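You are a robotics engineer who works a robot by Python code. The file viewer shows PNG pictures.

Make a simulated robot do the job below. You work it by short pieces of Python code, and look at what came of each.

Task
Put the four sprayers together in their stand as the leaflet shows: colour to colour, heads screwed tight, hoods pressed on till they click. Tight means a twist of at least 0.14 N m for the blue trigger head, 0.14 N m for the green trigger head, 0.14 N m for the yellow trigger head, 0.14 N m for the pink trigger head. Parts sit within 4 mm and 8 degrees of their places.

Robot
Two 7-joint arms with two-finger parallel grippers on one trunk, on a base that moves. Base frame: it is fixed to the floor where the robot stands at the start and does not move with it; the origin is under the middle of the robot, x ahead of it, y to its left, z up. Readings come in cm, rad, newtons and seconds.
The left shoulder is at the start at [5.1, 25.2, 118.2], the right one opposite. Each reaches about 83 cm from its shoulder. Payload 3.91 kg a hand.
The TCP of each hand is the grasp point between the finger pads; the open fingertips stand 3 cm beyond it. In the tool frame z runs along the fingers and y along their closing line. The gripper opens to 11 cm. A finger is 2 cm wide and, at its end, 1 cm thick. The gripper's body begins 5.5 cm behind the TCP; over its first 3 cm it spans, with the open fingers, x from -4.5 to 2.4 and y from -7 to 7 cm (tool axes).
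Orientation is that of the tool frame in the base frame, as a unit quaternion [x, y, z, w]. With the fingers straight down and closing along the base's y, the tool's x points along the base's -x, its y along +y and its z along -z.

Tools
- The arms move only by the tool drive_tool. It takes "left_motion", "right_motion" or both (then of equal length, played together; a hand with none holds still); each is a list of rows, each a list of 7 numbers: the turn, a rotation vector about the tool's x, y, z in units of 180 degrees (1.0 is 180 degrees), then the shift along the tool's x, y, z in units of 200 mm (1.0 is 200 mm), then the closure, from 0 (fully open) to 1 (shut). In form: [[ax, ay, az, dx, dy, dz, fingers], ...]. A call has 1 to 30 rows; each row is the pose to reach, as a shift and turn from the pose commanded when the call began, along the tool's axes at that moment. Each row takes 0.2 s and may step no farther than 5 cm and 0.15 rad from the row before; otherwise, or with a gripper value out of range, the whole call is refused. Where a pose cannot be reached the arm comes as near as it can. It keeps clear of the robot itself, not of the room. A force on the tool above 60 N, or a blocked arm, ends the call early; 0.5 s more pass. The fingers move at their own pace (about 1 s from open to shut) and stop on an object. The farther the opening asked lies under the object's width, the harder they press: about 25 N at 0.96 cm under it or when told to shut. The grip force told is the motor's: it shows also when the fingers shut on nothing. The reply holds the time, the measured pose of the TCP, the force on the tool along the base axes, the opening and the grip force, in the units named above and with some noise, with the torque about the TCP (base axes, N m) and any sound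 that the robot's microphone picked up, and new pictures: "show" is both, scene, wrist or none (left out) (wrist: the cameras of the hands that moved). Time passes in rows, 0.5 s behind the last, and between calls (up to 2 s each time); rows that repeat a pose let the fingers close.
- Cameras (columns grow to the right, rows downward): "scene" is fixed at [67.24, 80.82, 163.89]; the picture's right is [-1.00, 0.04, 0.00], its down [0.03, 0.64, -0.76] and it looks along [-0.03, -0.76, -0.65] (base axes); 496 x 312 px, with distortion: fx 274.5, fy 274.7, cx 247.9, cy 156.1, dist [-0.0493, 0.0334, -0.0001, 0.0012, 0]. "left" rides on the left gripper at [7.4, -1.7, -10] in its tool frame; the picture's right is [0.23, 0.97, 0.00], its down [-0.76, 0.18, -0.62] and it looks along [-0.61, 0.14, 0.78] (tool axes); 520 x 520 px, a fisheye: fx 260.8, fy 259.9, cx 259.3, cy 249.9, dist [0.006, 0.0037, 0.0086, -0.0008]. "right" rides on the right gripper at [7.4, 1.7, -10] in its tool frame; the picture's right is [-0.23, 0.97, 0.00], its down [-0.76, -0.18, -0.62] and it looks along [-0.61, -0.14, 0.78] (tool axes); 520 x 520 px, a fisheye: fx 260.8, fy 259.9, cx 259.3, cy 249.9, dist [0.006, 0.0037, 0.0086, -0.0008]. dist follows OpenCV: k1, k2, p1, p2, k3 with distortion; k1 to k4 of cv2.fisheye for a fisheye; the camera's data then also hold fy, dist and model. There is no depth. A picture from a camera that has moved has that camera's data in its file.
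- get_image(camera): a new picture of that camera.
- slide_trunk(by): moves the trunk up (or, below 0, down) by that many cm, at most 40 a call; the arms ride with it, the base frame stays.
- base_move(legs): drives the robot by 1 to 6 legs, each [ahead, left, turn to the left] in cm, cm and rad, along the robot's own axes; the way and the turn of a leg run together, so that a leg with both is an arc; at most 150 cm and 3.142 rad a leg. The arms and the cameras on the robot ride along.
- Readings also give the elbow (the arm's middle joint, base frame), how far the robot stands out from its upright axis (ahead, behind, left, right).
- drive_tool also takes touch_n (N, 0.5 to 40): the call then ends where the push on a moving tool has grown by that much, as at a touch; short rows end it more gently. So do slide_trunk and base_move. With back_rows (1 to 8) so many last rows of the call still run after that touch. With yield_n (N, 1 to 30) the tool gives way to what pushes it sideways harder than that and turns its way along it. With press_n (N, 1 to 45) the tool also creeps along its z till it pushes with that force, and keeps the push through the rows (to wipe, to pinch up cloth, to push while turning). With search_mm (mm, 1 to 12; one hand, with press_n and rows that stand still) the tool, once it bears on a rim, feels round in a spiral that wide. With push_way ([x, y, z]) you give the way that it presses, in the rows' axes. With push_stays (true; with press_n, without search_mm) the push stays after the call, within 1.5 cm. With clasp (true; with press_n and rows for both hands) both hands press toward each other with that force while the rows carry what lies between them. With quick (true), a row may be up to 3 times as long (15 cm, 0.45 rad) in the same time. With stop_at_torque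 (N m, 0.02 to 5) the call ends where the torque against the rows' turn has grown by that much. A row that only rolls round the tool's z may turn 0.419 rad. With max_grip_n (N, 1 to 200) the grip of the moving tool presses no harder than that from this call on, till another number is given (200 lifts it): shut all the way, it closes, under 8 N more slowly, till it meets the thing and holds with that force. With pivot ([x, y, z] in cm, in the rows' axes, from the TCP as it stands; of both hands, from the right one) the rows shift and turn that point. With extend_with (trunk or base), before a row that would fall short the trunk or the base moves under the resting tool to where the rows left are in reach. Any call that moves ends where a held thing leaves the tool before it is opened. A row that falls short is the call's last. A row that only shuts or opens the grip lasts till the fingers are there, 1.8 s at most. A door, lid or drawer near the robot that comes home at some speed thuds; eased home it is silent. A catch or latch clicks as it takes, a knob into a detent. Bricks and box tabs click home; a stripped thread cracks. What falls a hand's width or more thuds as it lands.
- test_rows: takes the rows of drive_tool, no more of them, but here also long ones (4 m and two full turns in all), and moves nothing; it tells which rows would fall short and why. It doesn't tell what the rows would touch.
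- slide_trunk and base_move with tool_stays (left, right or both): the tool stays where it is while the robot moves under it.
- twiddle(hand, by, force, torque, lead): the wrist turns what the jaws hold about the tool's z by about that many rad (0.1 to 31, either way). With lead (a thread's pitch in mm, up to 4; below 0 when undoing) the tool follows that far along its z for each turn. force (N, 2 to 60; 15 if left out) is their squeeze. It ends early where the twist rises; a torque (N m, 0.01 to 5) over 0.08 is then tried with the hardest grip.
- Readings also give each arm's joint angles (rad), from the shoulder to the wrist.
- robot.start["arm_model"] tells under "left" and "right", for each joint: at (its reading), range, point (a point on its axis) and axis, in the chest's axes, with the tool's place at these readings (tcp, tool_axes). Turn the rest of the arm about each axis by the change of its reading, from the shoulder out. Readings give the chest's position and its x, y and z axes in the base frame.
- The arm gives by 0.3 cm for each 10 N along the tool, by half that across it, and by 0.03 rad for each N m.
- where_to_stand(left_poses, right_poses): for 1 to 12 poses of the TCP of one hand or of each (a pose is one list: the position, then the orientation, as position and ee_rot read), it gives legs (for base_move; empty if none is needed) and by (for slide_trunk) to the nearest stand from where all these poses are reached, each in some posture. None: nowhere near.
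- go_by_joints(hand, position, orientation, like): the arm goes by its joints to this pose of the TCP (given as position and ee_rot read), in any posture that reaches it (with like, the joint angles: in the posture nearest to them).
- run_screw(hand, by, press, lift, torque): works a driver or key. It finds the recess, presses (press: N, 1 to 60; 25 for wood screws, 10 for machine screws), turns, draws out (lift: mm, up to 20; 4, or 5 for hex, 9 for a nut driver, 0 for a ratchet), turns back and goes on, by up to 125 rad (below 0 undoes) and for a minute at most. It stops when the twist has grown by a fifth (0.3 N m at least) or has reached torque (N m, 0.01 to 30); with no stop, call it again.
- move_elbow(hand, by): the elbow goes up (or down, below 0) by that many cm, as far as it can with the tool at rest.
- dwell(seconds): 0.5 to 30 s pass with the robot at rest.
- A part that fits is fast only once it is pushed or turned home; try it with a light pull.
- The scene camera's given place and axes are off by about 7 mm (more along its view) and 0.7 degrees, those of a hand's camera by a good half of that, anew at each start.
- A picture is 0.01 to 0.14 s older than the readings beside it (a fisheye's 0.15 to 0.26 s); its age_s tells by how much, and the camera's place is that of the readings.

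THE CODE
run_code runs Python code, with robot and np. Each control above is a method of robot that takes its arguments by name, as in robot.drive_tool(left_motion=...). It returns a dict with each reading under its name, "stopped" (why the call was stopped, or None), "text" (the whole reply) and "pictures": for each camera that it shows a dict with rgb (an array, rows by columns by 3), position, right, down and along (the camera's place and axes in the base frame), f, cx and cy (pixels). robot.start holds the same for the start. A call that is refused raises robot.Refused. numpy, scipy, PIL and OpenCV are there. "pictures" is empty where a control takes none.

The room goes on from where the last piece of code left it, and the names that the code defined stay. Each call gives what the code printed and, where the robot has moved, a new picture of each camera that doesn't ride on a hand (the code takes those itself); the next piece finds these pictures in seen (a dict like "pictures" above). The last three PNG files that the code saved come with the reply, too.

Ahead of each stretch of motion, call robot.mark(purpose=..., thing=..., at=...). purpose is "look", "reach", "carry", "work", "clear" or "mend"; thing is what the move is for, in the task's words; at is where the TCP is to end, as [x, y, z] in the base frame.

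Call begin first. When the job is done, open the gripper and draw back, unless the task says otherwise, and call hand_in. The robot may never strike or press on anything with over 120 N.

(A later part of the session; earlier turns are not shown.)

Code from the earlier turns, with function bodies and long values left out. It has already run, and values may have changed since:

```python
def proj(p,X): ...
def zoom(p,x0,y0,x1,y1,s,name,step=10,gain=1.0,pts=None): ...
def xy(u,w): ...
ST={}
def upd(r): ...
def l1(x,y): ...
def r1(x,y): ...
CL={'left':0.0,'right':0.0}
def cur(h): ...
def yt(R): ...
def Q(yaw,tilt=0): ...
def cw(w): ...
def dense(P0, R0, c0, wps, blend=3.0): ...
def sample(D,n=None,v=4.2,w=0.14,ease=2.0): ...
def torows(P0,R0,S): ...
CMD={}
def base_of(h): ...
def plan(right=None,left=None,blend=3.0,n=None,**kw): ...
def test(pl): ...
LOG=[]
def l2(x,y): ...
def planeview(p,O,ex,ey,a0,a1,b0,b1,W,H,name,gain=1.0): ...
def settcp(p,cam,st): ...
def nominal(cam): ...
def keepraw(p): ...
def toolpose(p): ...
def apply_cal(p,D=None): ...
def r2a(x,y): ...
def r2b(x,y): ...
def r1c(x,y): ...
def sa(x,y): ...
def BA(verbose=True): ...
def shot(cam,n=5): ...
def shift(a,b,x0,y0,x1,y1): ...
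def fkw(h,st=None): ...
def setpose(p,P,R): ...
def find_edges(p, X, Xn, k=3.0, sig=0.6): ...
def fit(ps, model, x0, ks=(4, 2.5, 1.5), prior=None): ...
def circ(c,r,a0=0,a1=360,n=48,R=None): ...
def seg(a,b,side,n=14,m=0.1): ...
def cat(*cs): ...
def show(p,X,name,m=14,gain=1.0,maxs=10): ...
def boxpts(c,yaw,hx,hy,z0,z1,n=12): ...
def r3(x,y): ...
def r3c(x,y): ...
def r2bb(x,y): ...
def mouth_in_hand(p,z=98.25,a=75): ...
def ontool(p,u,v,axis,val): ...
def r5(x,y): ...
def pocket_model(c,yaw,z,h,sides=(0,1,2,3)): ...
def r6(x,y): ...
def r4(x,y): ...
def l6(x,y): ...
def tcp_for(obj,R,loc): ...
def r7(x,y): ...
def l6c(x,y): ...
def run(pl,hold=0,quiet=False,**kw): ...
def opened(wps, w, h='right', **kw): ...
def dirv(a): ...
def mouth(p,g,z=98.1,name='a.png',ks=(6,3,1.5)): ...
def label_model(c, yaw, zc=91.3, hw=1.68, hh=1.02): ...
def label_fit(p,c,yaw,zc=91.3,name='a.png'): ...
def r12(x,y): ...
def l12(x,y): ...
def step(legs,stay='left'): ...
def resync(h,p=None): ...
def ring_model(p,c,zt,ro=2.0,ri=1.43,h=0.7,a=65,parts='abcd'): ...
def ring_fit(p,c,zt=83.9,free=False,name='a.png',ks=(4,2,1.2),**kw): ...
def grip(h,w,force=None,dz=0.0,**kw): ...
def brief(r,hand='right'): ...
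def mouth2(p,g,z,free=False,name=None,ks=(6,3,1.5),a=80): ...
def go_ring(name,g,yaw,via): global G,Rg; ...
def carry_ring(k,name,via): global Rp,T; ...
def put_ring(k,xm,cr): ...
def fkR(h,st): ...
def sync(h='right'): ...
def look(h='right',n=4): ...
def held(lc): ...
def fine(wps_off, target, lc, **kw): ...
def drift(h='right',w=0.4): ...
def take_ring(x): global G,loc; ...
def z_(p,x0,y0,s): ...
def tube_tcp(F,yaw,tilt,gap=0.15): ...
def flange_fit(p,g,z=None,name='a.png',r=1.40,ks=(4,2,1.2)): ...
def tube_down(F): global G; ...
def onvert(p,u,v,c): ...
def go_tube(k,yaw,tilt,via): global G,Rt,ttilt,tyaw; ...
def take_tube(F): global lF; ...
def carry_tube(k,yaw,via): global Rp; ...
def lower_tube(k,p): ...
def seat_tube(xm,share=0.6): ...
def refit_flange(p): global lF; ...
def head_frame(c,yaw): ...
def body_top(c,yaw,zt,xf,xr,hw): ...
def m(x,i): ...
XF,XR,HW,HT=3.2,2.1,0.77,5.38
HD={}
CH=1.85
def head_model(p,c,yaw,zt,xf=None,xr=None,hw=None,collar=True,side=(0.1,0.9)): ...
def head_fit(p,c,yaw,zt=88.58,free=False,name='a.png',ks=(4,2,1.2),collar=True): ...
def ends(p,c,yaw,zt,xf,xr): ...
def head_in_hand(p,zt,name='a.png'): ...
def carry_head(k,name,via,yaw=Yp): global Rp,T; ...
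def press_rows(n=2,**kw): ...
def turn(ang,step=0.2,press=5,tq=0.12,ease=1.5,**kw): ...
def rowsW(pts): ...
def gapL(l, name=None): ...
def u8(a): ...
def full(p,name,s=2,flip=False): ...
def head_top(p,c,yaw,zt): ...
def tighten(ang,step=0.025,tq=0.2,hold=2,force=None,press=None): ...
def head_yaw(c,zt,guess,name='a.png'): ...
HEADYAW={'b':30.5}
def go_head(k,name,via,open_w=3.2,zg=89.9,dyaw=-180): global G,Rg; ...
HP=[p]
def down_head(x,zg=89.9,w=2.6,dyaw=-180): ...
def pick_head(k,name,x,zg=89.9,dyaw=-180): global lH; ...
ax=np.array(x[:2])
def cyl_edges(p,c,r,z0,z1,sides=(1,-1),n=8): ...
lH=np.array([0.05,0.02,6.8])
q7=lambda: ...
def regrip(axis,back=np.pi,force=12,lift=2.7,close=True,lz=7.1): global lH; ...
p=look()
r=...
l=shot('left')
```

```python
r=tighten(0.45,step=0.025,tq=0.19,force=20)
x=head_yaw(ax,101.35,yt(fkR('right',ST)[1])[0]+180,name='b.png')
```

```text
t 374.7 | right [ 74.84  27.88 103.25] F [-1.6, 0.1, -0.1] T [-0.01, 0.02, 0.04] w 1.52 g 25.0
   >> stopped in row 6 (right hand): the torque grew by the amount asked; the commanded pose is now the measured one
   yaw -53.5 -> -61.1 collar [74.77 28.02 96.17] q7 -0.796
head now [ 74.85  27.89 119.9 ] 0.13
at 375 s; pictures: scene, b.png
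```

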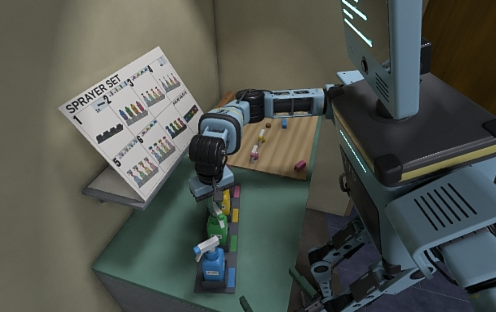

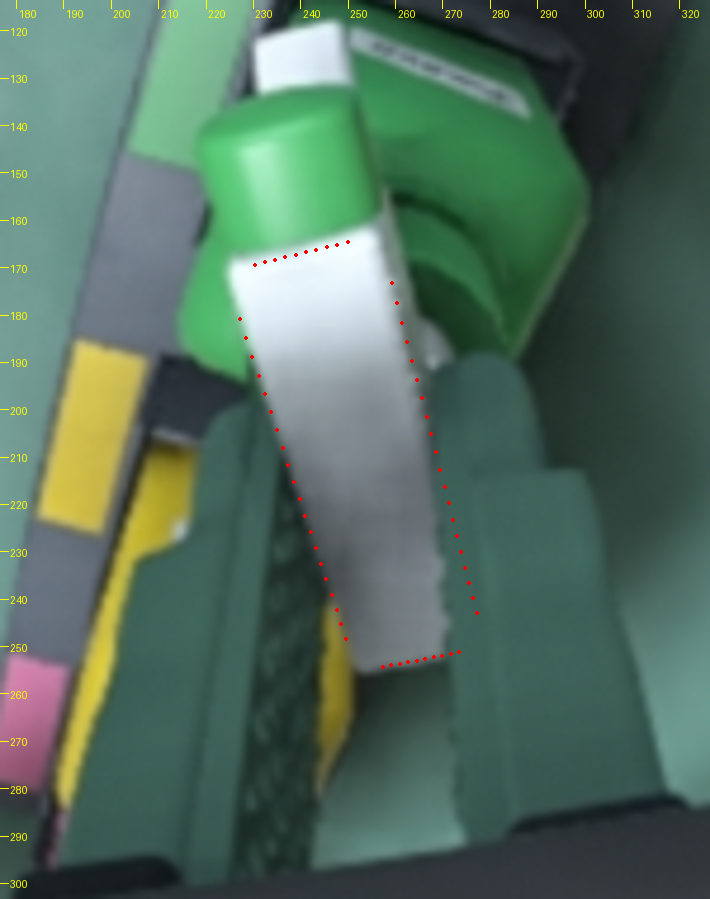

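```python
r=tighten(0.05,step=0.017,tq=0.26,hold=2)
x=head_yaw(ax,101.35,yt(fkR('right',ST)[1])[0]+180,name=None)
```

```text
t 376.6 | right [ 74.79  27.85 103.17] F [1.2, 1.5, -0.3] T [0.13, 0.01, 0.2] w 1.52 g 25.2
   yaw -61.1 -> -63.6 collar [74.76 28.   96.13] q7 -0.75
head now [ 74.82  27.92 117.87] 0.28
at 377 s; pictures: scene
```

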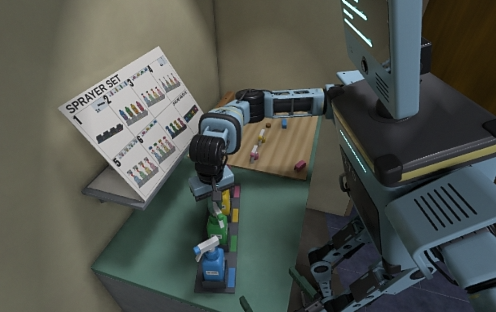

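```python
HEADYAW['g']=117.5; AX={'b':np.array([75.55,39.4]),'g':np.array([74.85,27.92])}
P0,R0_=base_of('right'); robot.mark(purpose='clear',thing='green trigger head',at=list(P0+[0,0,4.5]))
via=[([67,10,107.5],Q(-78)),([61,-12,105],Q(-98))]
p,x,e=go_head('y','yellow trigger head',via,open_w=3.0)
HP.append(p); full(p,'c.png')
if e<0.4 and np.linalg.norm(x[:2]-HD['y'][:2])<0.5: p=pick_head('y','yellow trigger head',x)
```

```text
20 rows: every row is in reach
t 381.5 | right [ 56.2  -26.99  96.24] F [0.7, -0.2, -0.3] T [0.01, -0.01, -0.01] w 3.6 g 0.0
   yaw,tilt [-109.     0.4] q [1.724, 1.82, -1.552, 2.042, -1.613, 1.4, -0.962] elbow [26.52, -32.1, 120.91] err [-0.07  0.02  0.34]
head [ 56.024 -27.113  71.203] 0.13
t 382.7 | right [ 56.03 -26.83  89.9 ] F [0.5, -0.3, 0.7] T [-0.01, -0.02, -0.03] w 2.55 g 0.0
   yaw,tilt [-1.09e+02  1.00e-01] q [1.625, 1.768, -1.663, 1.997, -1.679, 1.203, -0.942] elbow [27.92, -32.53, 120.44] err [0.01 0.28 0.  ]
tcp [ 55.96 -26.9   90.01] [-1.089e+02  1.000e-01]
head [ 56.03 -26.99  70.4 ] 0.15
offset in tool [-0.06  0.09 -0.  ]
t 383.9 | right [ 56.23 -27.18  89.87] F [0.1, 0.2, 1.1] T [0.01, 0.01, -0.02] w 1.56 g 12.4
collar mouth in tool [-0.02   0.022  6.679] 0.18 free z [-6.700e-02  1.000e-03  6.779e+00] 0.12
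at 384 s; pictures: scene, c.png, a.png, b.png
```

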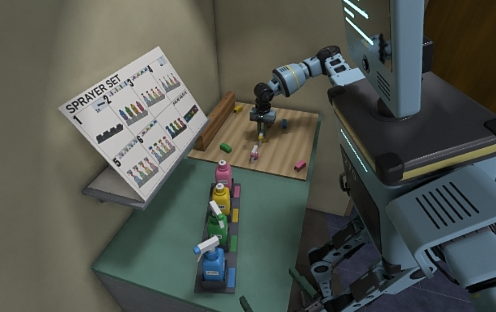

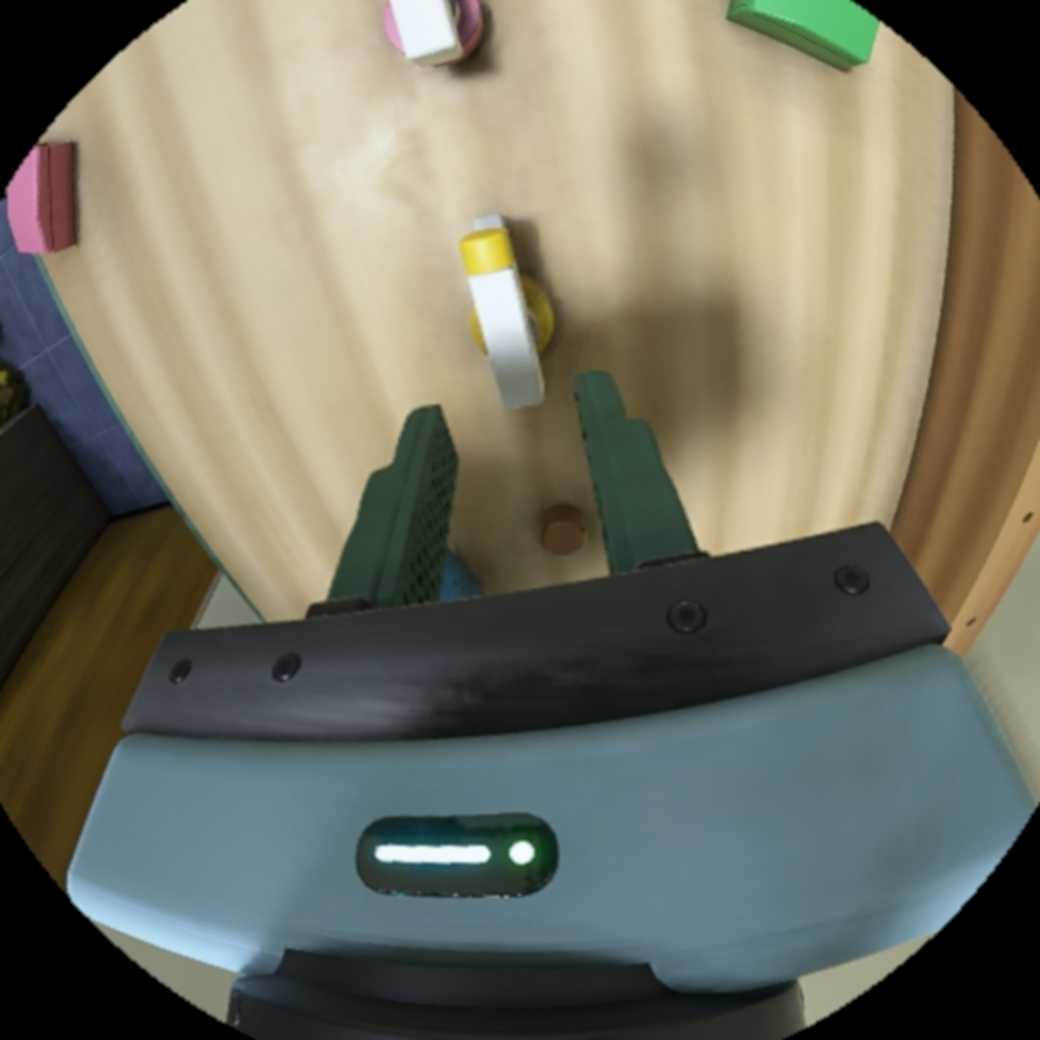

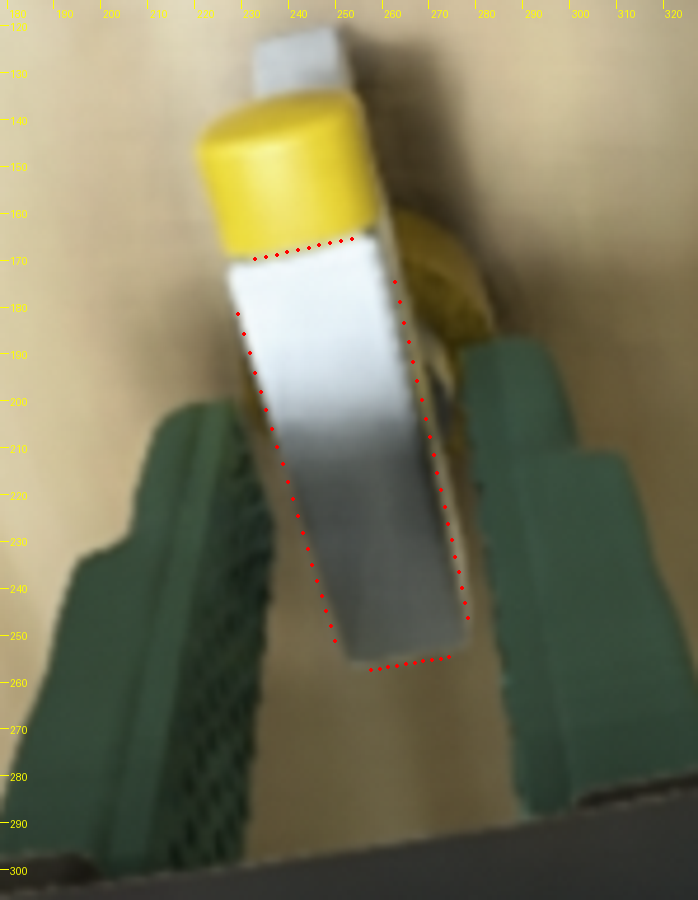

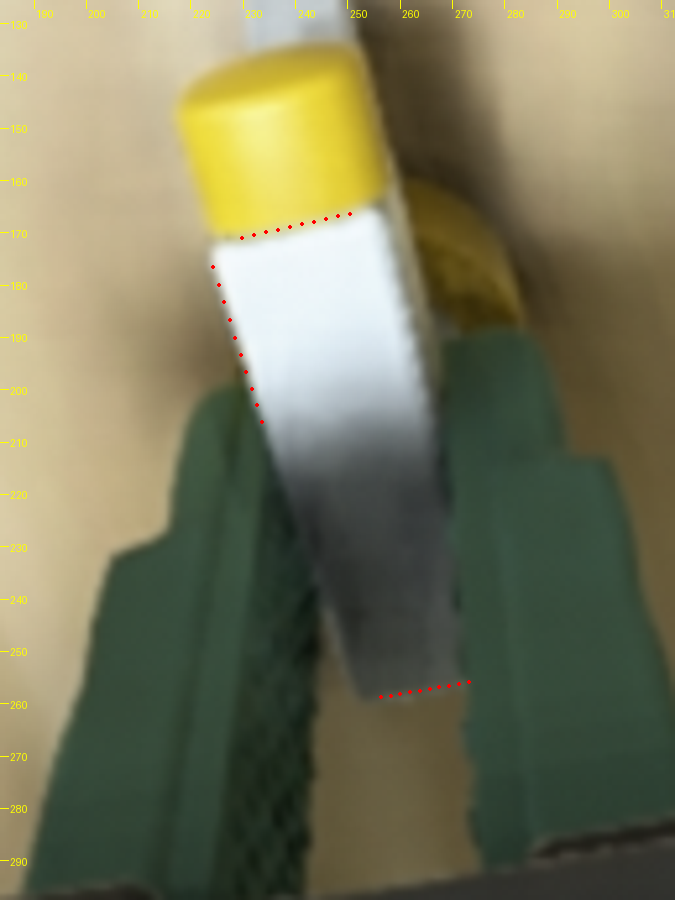

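```python
lH=np.array([-0.05,0.01,6.7])
via=[([61,-14,106.5],Q(-109)),([65.5,2,107.5],Q(-110))]
p,x=carry_head('y','yellow trigger head',via,yaw=-110)
full(p,'c.png')
```

```text
17 rows: every row is in reach
t 387.9 | right [ 70.07  16.26 106.5 ] F [-0.4, -0.8, 0.5] T [0.0, 0.01, 0.01] w 1.55 g 11.5
   yaw,tilt [-110.    -0.4] q [1.925, 0.555, -1.381, 1.85, -1.522, 1.747, 0.129] elbow [60.65, -12.66, 119.96] err [-0.06 -0.18  0.35]
flange [74.012 16.529  1.356] 0.2
collar mouth in tool [-6.5e-02  6.0e-03  6.7e+00] 0.1 free z [-0.045  0.017  6.646] 0.14
at 388 s; pictures: scene, a.png, b.png, c.png
```

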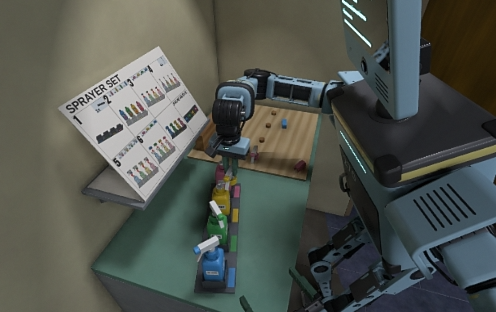

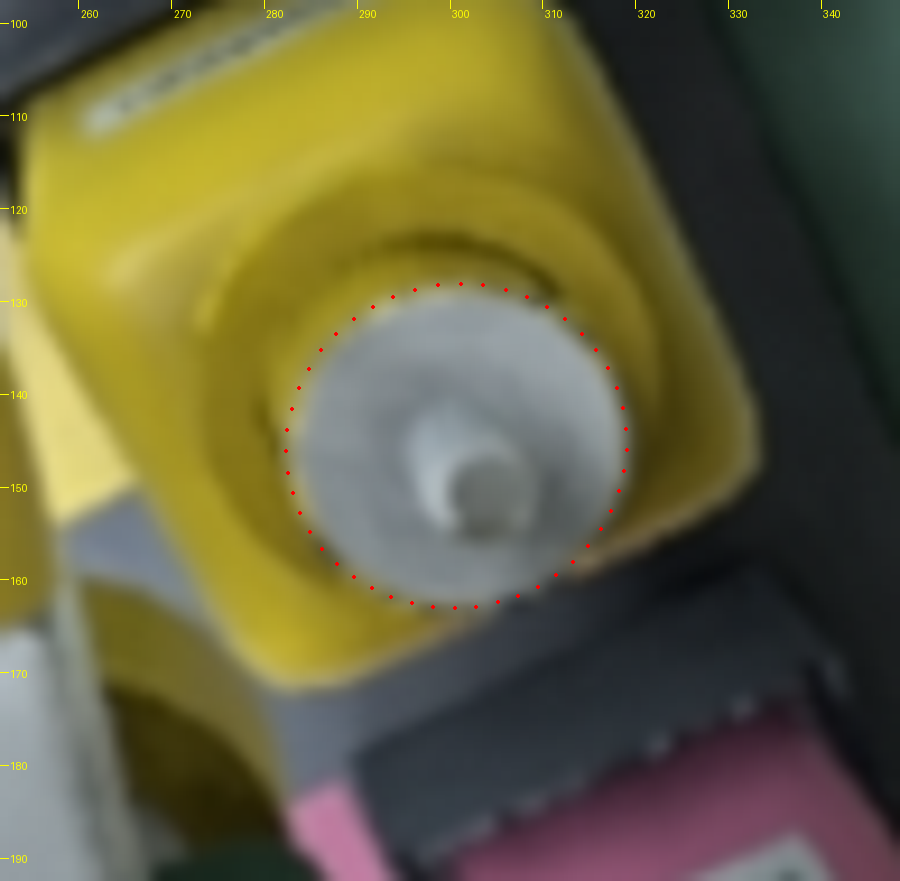

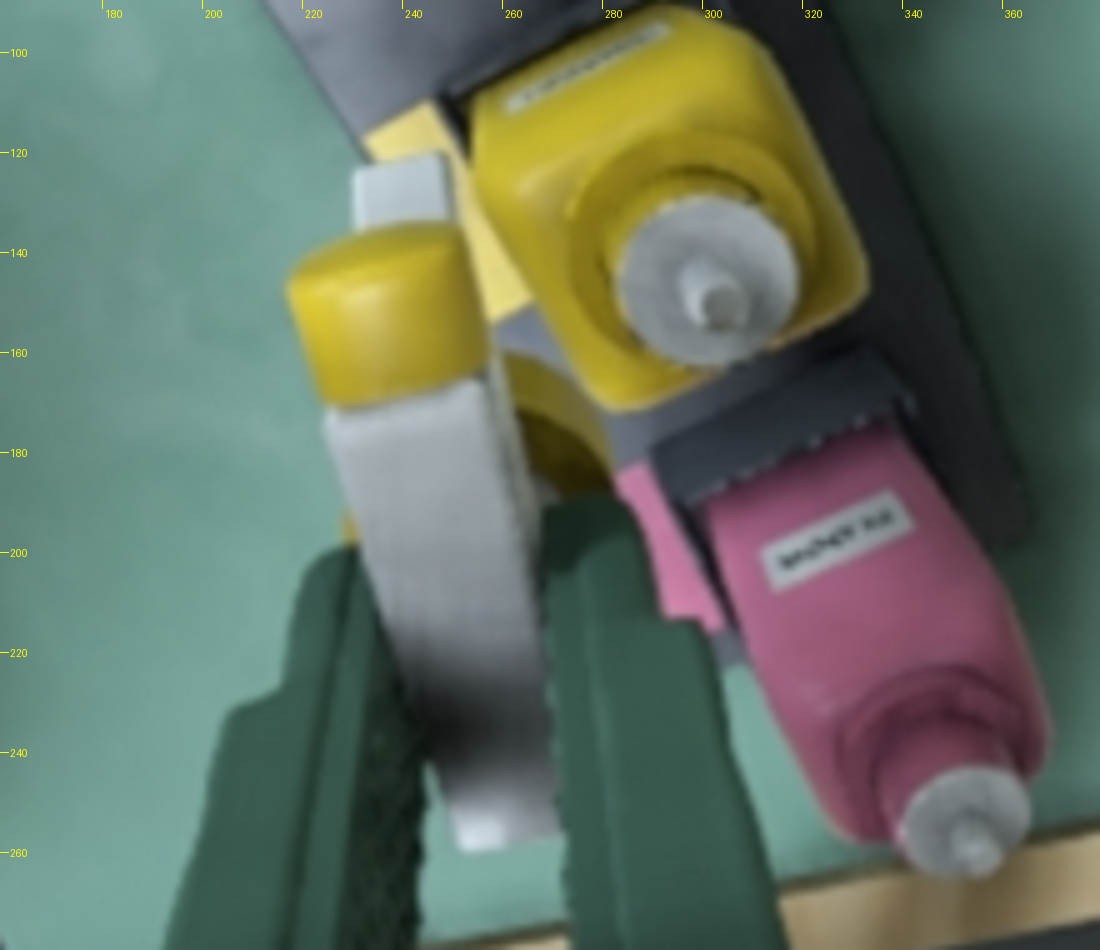

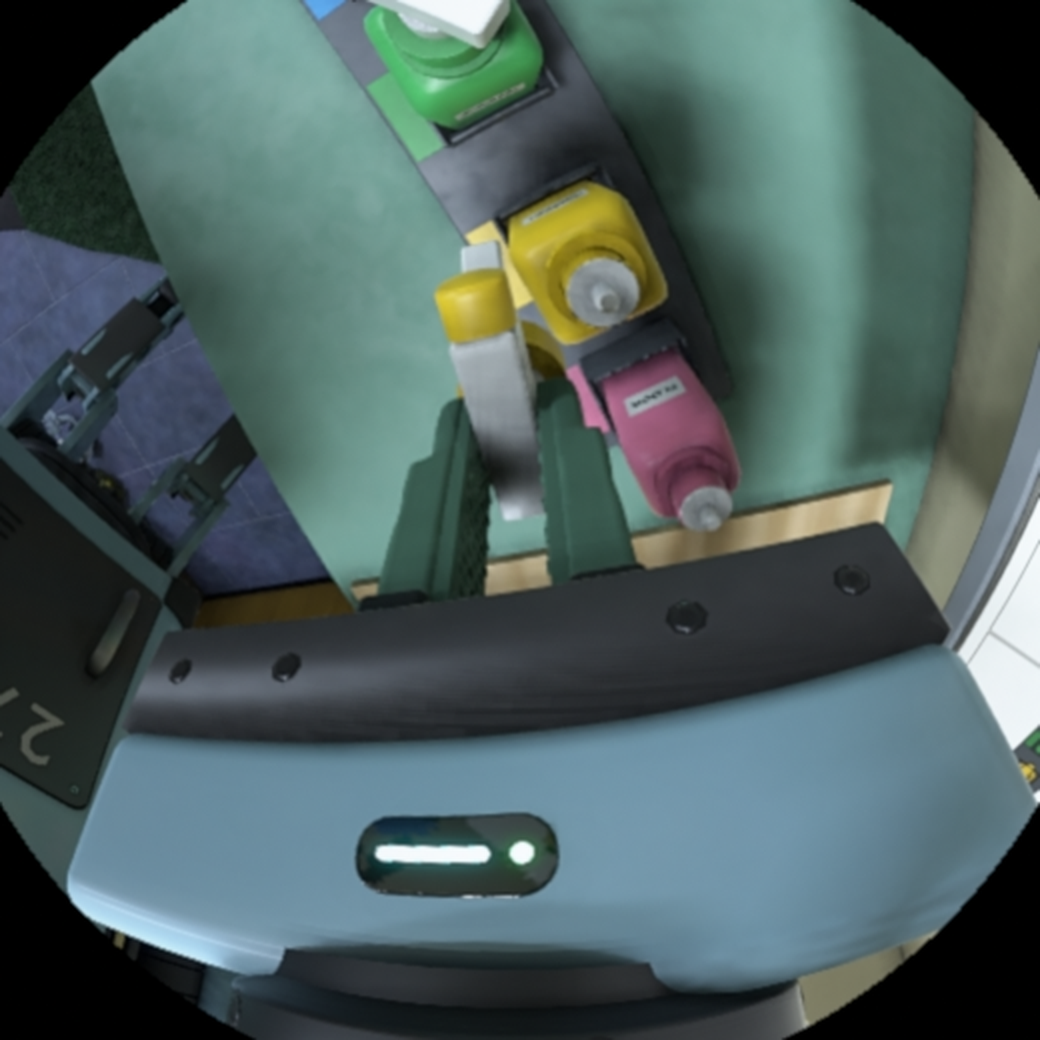

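```python
ax=np.array([74.03,16.51]); lH=np.array([-0.09,0.01,6.68])
def set_on(name):
    robot.mark(purpose='carry',thing=name,at=[*ax,97.0+lH[2]])
    dz=98.15-held(lH)[2]
    r=fine([(1,0),(1,dz)],ax,lH,v=2.0,ease=1.5,blend=0.8,hold=1)
    print('collar',held(lH).round(3),'err',(held(lH)[:2]-ax).round(3))
    if r['stopped'] or np.linalg.norm(held(lH)[:2]-ax)>0.4: return
    dz=96.7-held(lH)[2]
    r=fine([(1,dz*0.15),(1,dz)],ax,lH,v=0.35,ease=1,blend=0.2,touch_n=3)
    print('collar',held(lH).round(3),'err',(held(lH)[:2]-ax).round(3))
    l=shot('left'); gapL(l,'a.png')
set_on('yellow trigger head')
```

```text
correction [3.95 0.14 0.  ]
t 389.2 | right [ 73.96  16.43 104.72] F [1.1, 0.8, -0.2] T [0.03, 0.0, 0.01] w 1.55 g 12.1
   yaw,tilt [-110.    -0.3] q [1.901, 0.515, -1.403, 1.7, -1.576, 1.721, 0.012] elbow [61.21, -11.06, 119.16] err [-0.12 -0.15  0.2 ]
collar [73.965 16.466 98.042] err [-0.065 -0.044]
correction [0.07 0.04 0.  ]
t 390.4 | right [ 73.95  16.6  104.43] F [0.3, 0.8, -0.2] T [0.0, -0.01, -0.05] w 1.55 g 11.9
   >> stopped in row 3 (right hand): the force on the tool changed by as much as was asked; the commanded pose now lies on the row's line, as far along as the tool got
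   yaw,tilt [-110.    -0.3] q [1.897, 0.511, -1.405, 1.695, -1.581, 1.717, 0.01] elbow [60.97, -11.28, 118.86] err [-0.19 -0.02  1.25]
   cmd now [ 74.12  16.61 104.35] [-110.    0.]
collar [74.063 16.6   97.795] err [0.033 0.09 ]
at 390 s; pictures: scene, a.png
```

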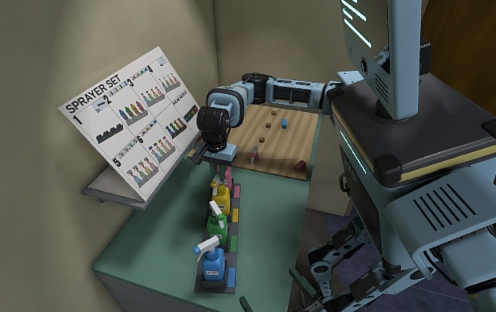

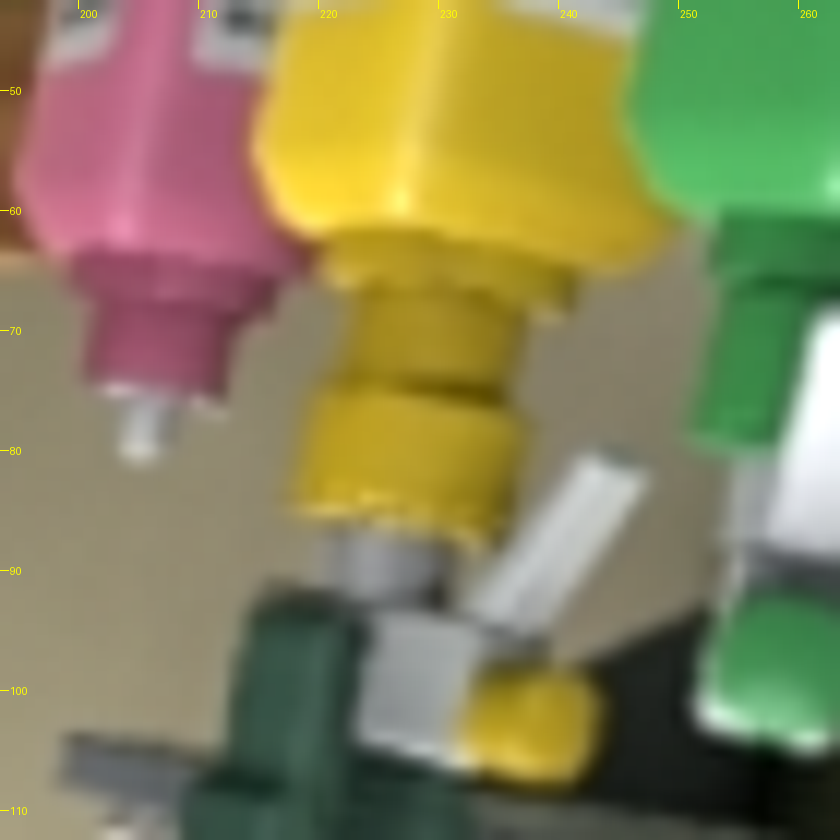

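```python
def catch(yaw_to,press=4,n=4,hold=3):
    y0=yt(fkR('right',ST)[1])[0]; ang=np.radians((y0-yaw_to+180)%360-180); z0=held(lH)[2]
    a=list(np.linspace(0,ang,n+1)[1:])+[ang]*hold
    r=upd(robot.drive_tool(right_motion=[[0,0,x/np.pi,0,0,0,CL['right']] for x in a],pivot=[float(lH[0]),float(lH[1]),0.0],press_n=press)); LOG.append(r); brief(r); sync()
    print('   yaw',round(y0,1),'->',round(yt(fkR('right',ST)[1])[0],1),'collar',held(lH).round(2),'dz',round(held(lH)[2]-z0,3),'q7',q7())
    return r
robot.mark(purpose='work',thing='yellow trigger head',at=[*ax,96.0+lH[2]])
r=catch(-94.5)
l=shot('left'); gapL(l,'a.png')
```

```text
t 392.1 | right [ 73.88  16.59 104.52] F [0.5, -0.2, 4.4] T [-0.05, 0.03, 0.02] w 1.55 g 12.7
   yaw -109.9 -> -94.6 collar [74.   16.52 97.8 ] dz 0.006 q7 -0.258
at 392 s; pictures: scene, a.png
```

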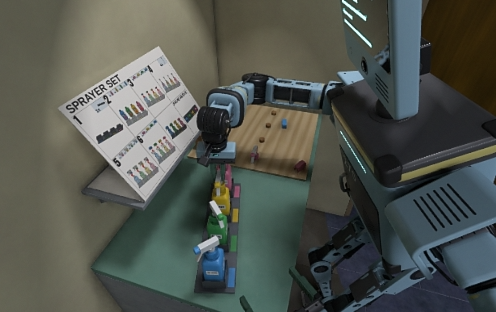

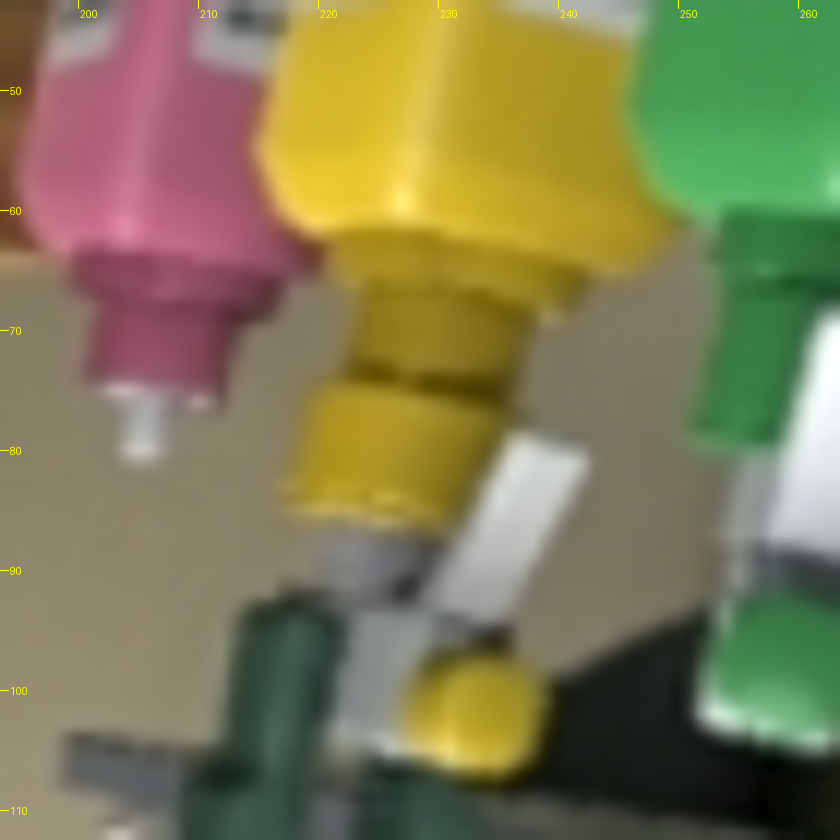

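```python
def side_off(l,zc,r_c=1.75,name=None,sides=(1,-1)):
    d=ax-l['position'][:2]; d/=np.linalg.norm(d); sd=np.array([d[1],-d[0]]); o={}
    for nm,r_,z0,z1,s_ in(('neck',1.35,96.5,min(97.4,zc-0.35),(1,-1)),('collar',r_c,zc+0.35,zc+1.6,sides)):
        y,e=fit(l,lambda y,i:cyl_edges(l,ax+y[0]*sd,(y[1] if len(s_)>1 else r_),z0,z1,s_),[0,r_] if len(s_)>1 else [0],ks=(2.5,1.5)); print(nm,y.round(3),round(e,2)); o[nm]=(y,z0,z1,s_,r_)
    if name: show(l,np.vstack([cyl_edges(l,ax+y[0]*sd,y[1] if len(y)>1 else r_,z0,z1,s_)[0] for y,z0,z1,s_,r_ in o.values()]),name,m=20,maxs=14,gain=1.3)
    off=o['collar'][0][0]-o['neck'][0][0]; print('collar is off by',round(off,3),'along',sd.round(2)); return off,sd
l=shot('left',10); side_off(l,97.8,name='a.png',sides=(1,))
p=look(n=8); zoom(p,220,120,320,220,10,'b.png',gain=1.8); head_in_hand(p,held(lH)[2]+HT,name=None)
```

```text
neck [-0.013  1.304] 0.15
collar [-0.083] 0.04
collar is off by -0.069 along [-0.93 -0.38]
collar mouth in tool [-0.054  0.007  6.68 ] 0.13 free z [-0.045  0.012  6.657] 0.11
at 392 s; pictures: a.png, b.png
```

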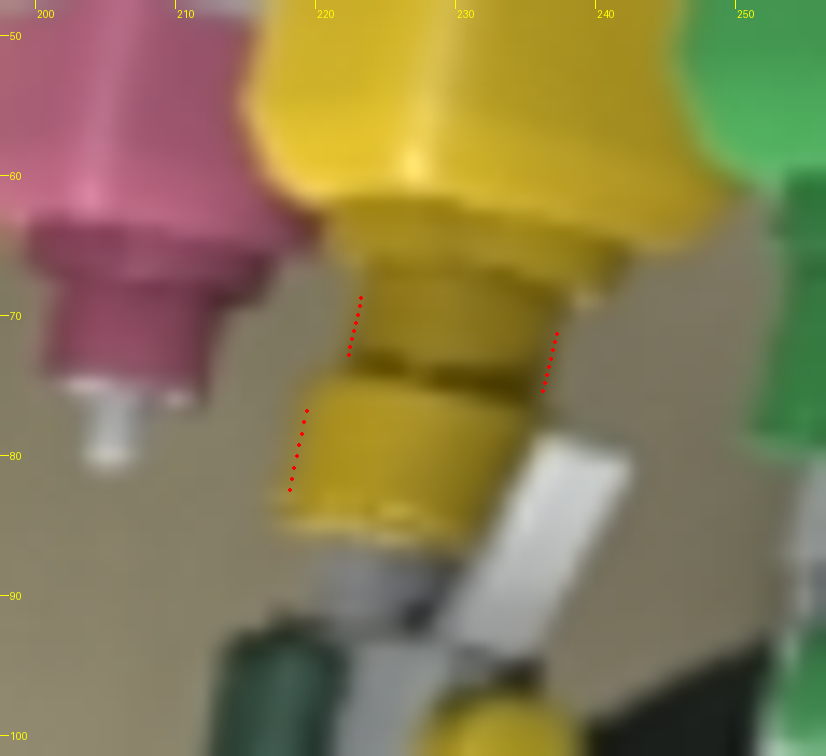

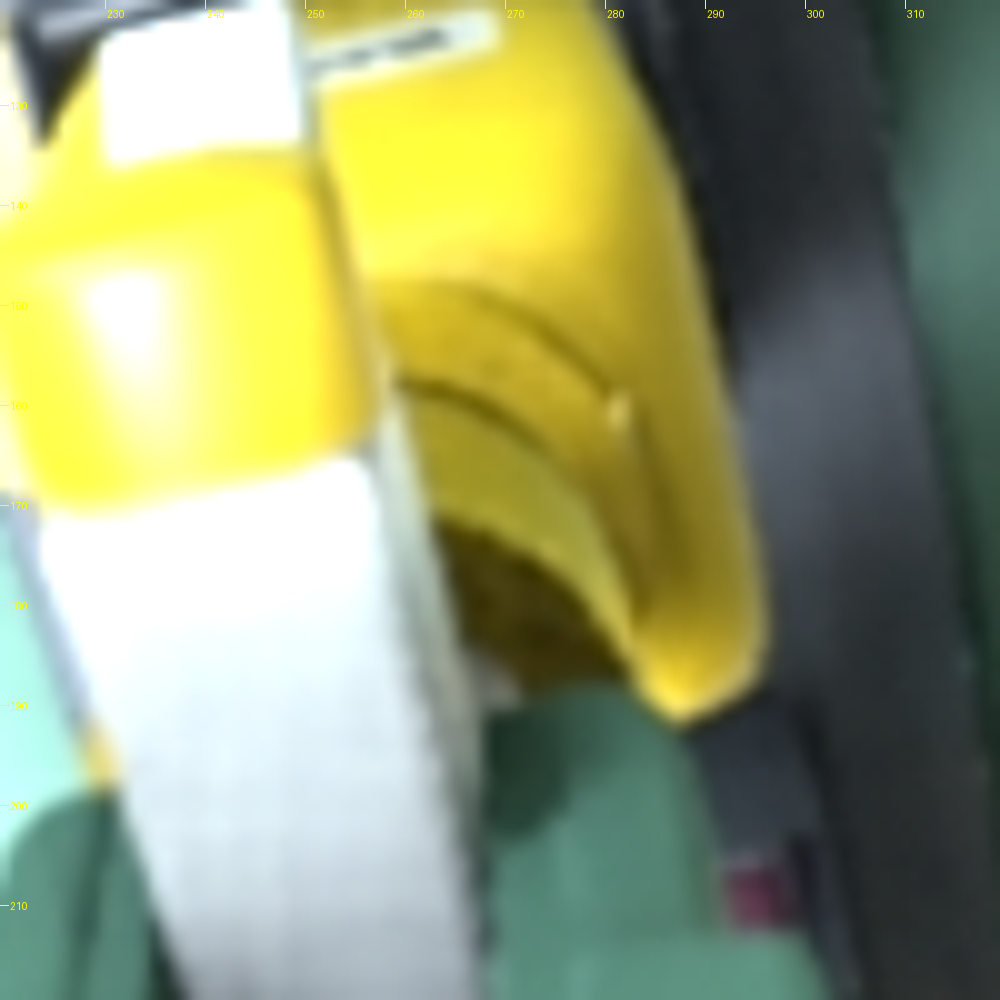

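```python
r=catch(-101,press=4,n=3,hold=3)
l=shot('left'); gapL(l,'a.png')
```

```text
t 393.4 | right [ 74.07  16.68 104.59] F [0.2, 1.1, 4.4] T [-0.04, -0.03, 0.01] w 1.55 g 12.6
   yaw -94.6 -> -100.6 collar [74.08 16.54 97.8 ] dz -0.004 q7 -0.154
at 393 s; pictures: scene, a.png
```

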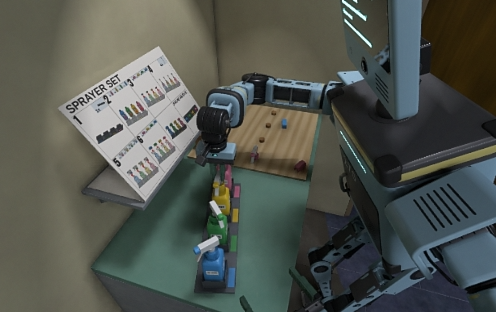

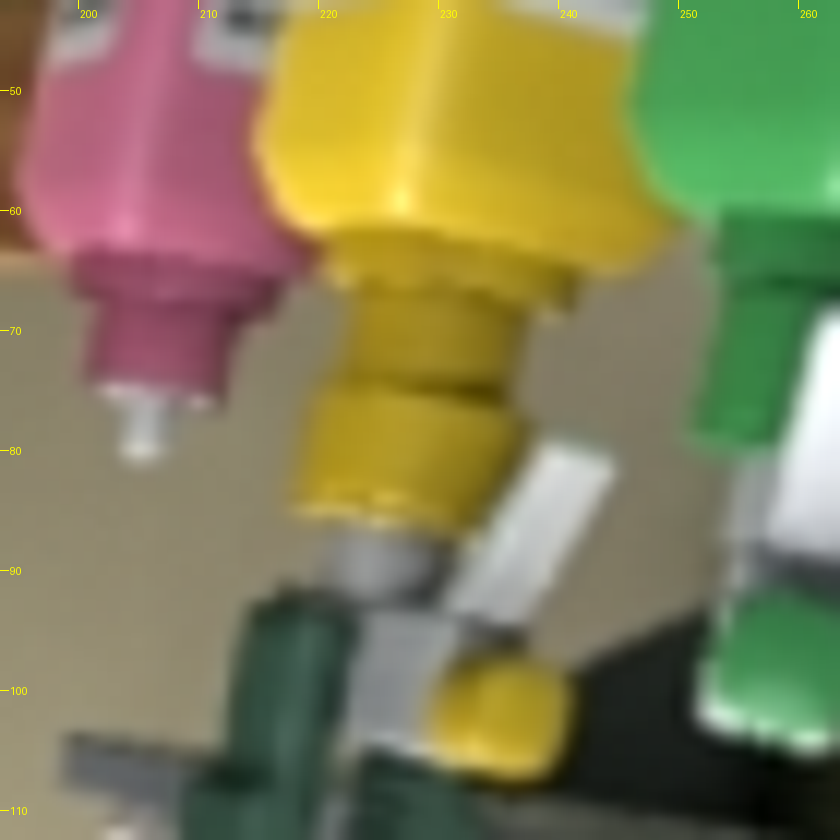

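```python
for r in LOG[-2:]: print(r.get('right_mean force'),r['right_wrist_force'],r['right_wrist_torque'])
r=upd(robot.dwell(seconds=0.5)); print(r['right_mean force'],r['right_wrist_force'],r['right_wrist_torque'],held(lH))
# free-air torque bias with a head in hand
for r in LOG[-6:-2]: print(r['time'],r.get('right_mean force'),r['right_wrist_force'],r['right_wrist_torque'])
p=look(n=10); P,R=fkR('right',ST); C=held(lH)
# collar's visible top and bottom arcs, against the model
for nm,z,rr in(('bottom',C[2],1.75),('top',C[2]+CH,1.75)):
    X=circ([C[0],C[1],z],rr,0,360,36)[0]; print(nm,proj(p,X[[0,3,6,33,30]]).round(1).tolist())
X=np.vstack([circ([C[0],C[1],C[2]],1.75,-20,90,12)[0],circ([C[0],C[1],C[2]+CH],1.75,-20,90,12)[0],circ([*ax,95.2],2.0,-20,90,12)[0]])
zoom(p,235,135,305,205,14,'b.png',gain=1.3,pts=proj(p,X)); zoom(p,235,135,305,205,14,'a.png',gain=1.3)
```

```text
[-0.76, -0.18, 3.75] [0.5, -0.2, 4.4] [-0.05, 0.03, 0.02]
[0.33, 0.15, 3.86] [0.2, 1.1, 4.4] [-0.04, -0.03, 0.01]
[0.11, 0.07, 5.06] [0.0, -0.2, 4.0] [-0.02, -0.02, 0.02] [74.12678492 16.51686762 97.79004116]
383.9 None [0.1, 0.2, 1.1] [0.01, 0.01, -0.02]
387.9 [0.0, -0.03, -0.09] [-0.4, -0.8, 0.5] [0.0, 0.01, 0.01]
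389.2 None [1.1, 0.8, -0.2] [0.03, 0.0, 0.01]
390.4 None [0.3, 0.8, -0.2] [0.0, -0.01, -0.05]
bottom [[280.2, 175.2], [272.2, 165.4], [259.5, 160.7], [281.6, 187.1], [276.4, 197.8]]
top [[282.6, 186.4], [273.8, 175.7], [259.8, 170.5], [284.0, 199.2], [278.3, 210.6]]
at 394 s; pictures: scene, b.png, a.png
```

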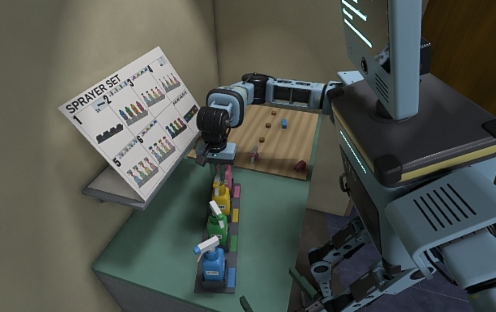

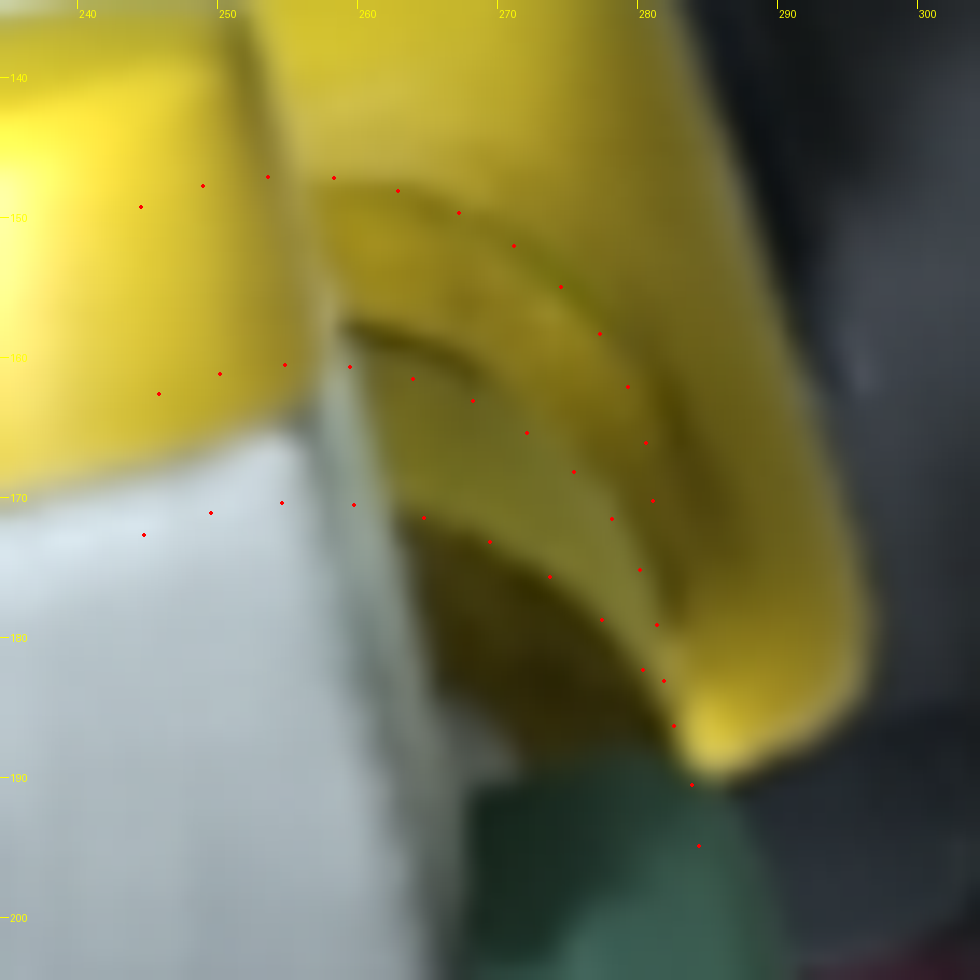

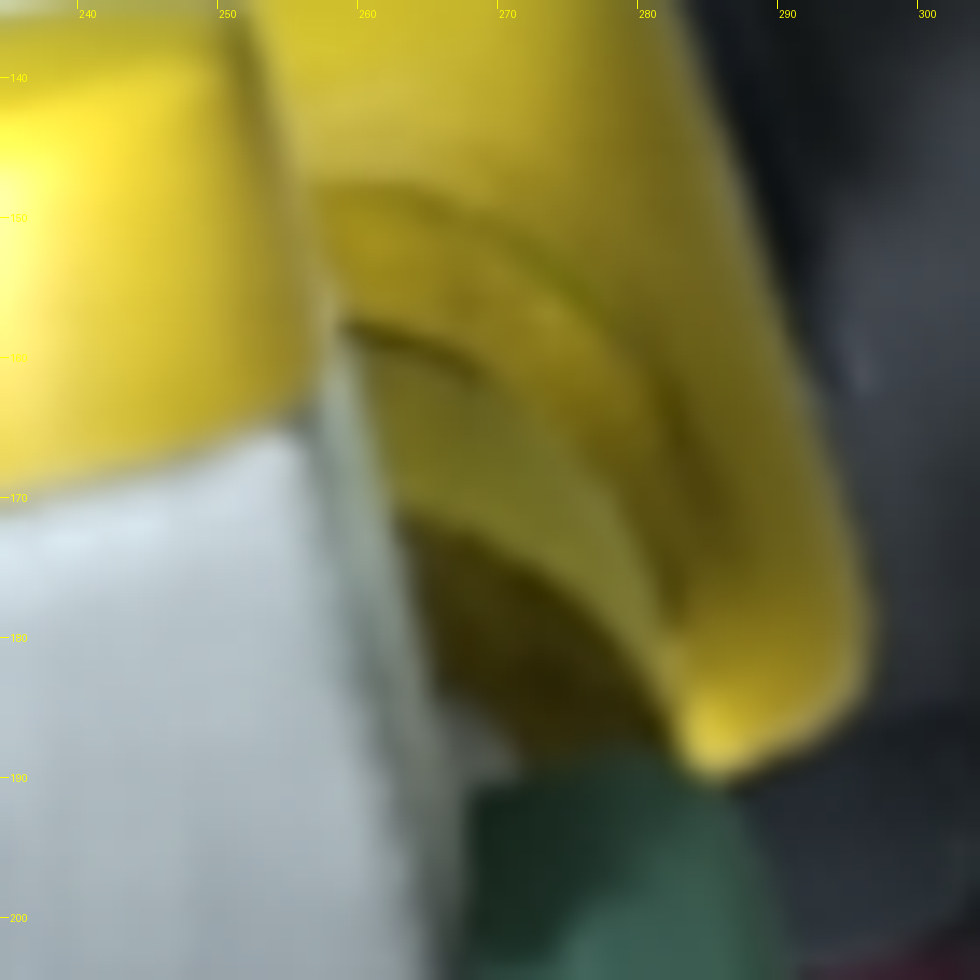

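```python
sync(); P,R=CMD['right']; Rn=Q(-94.5); tgt=np.array([74.09,16.40]); c=held(lH)
Pn=tcp_for([*tgt,98.05],Rn,lH)
r=run(plan(right=[(P+[0,0,0.45],R),(Pn+[0,0,0.15],Rn)],v=0.4,ease=1,blend=0.1),hold=1)
print('collar',held(lH).round(3),'err',(held(lH)[:2]-tgt).round(3))
dz=96.7-held(lH)[2]
r=fine([(1,dz*0.1),(1,dz)],tgt,lH,v=0.35,ease=1,blend=0.2,touch_n=3)
print('collar',held(lH).round(3),'err',(held(lH)[:2]-tgt).round(3))
l=shot('left'); gapL(l,'a.png')
```

```text
t 394.9 | right [ 73.99  16.55 104.68] F [-0.2, -0.8, 0.2] T [0.02, 0.01, 0.0] w 1.55 g 12.4
   yaw,tilt [-94.6  -0.2] q [1.895, 0.511, -1.398, 1.693, -1.578, 1.724, -0.26] elbow [61.19, -11.07, 119.0] err [-0.1   0.06 -0.2 ]
collar [74.04  16.566 97.934] err [-0.05   0.166]
correction [ 0.05 -0.17  0.  ]
t 396.0 | right [ 74.05  16.26 104.42] F [-0.4, 0.3, -0.3] T [-0.02, 0.02, -0.02] w 1.55 g 11.6
   >> stopped in row 3 (right hand): the force on the tool changed by as much as was asked; the commanded pose now lies on the row's line, as far along as the tool got
   yaw,tilt [-94.8  -0.3] q [1.892, 0.518, -1.398, 1.695, -1.581, 1.721, -0.264] elbow [61.16, -11.43, 118.91] err [-0.09 -0.06  0.77]
   cmd now [ 74.13  16.34 104.56] [-94.5   0. ]
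collar [74.13  16.316 97.802] err [ 0.04  -0.084]
at 396 s; pictures: scene, a.png
```

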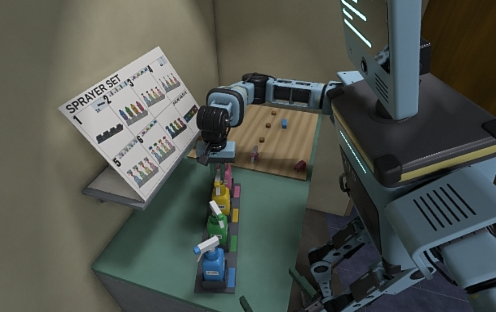

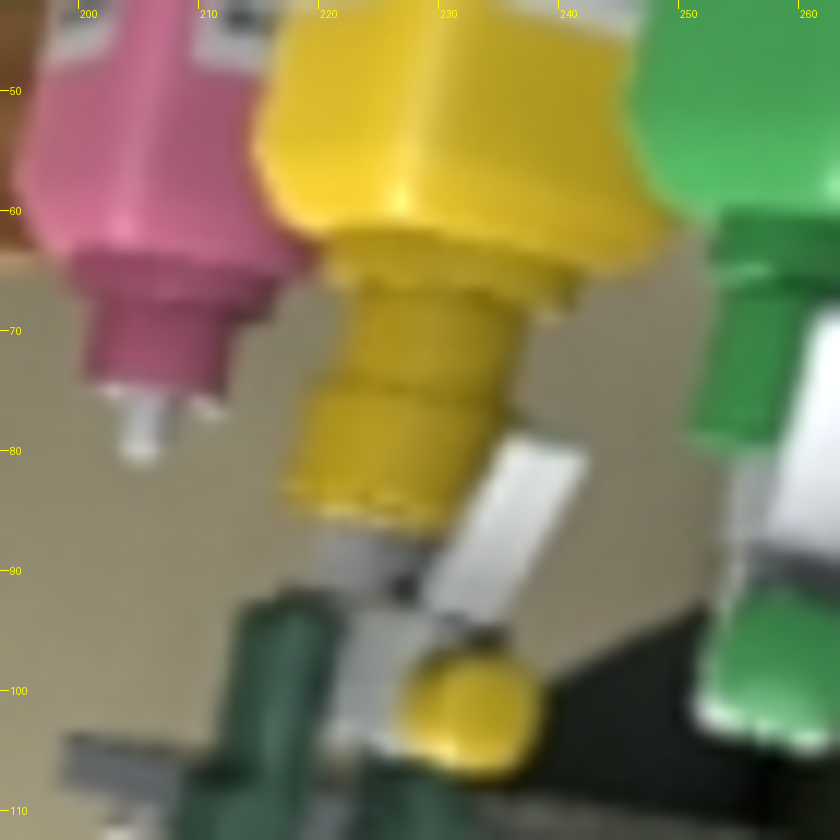

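```python
def bear(r):
    F=np.array(r.get('right_mean force',r['right_wrist_force'])); T=np.array(r['right_wrist_torque']); L=lH[2]/100
    if F[2]>1.5: print('   bears at',np.round([100*(-L*F[0]-T[1])/F[2],100*(T[0]-L*F[1])/F[2]],2),'F',F)
r=catch(-91.5,press=4,n=2,hold=4); bear(r)
l=shot('left'); gapL(l,'a.png')
```

```text
t 397.4 | right [ 74.04  16.37 104.45] F [0.3, -0.1, 4.5] T [0.05, 0.09, 0.03] w 1.55 g 12.2
   yaw -94.6 -> -91.7 collar [74.17 16.28 97.76] dz -0.043 q7 -0.316
   bears at [-1.64  0.72] F [-0.28  0.28  4.36]
at 397 s; pictures: scene, a.png
```

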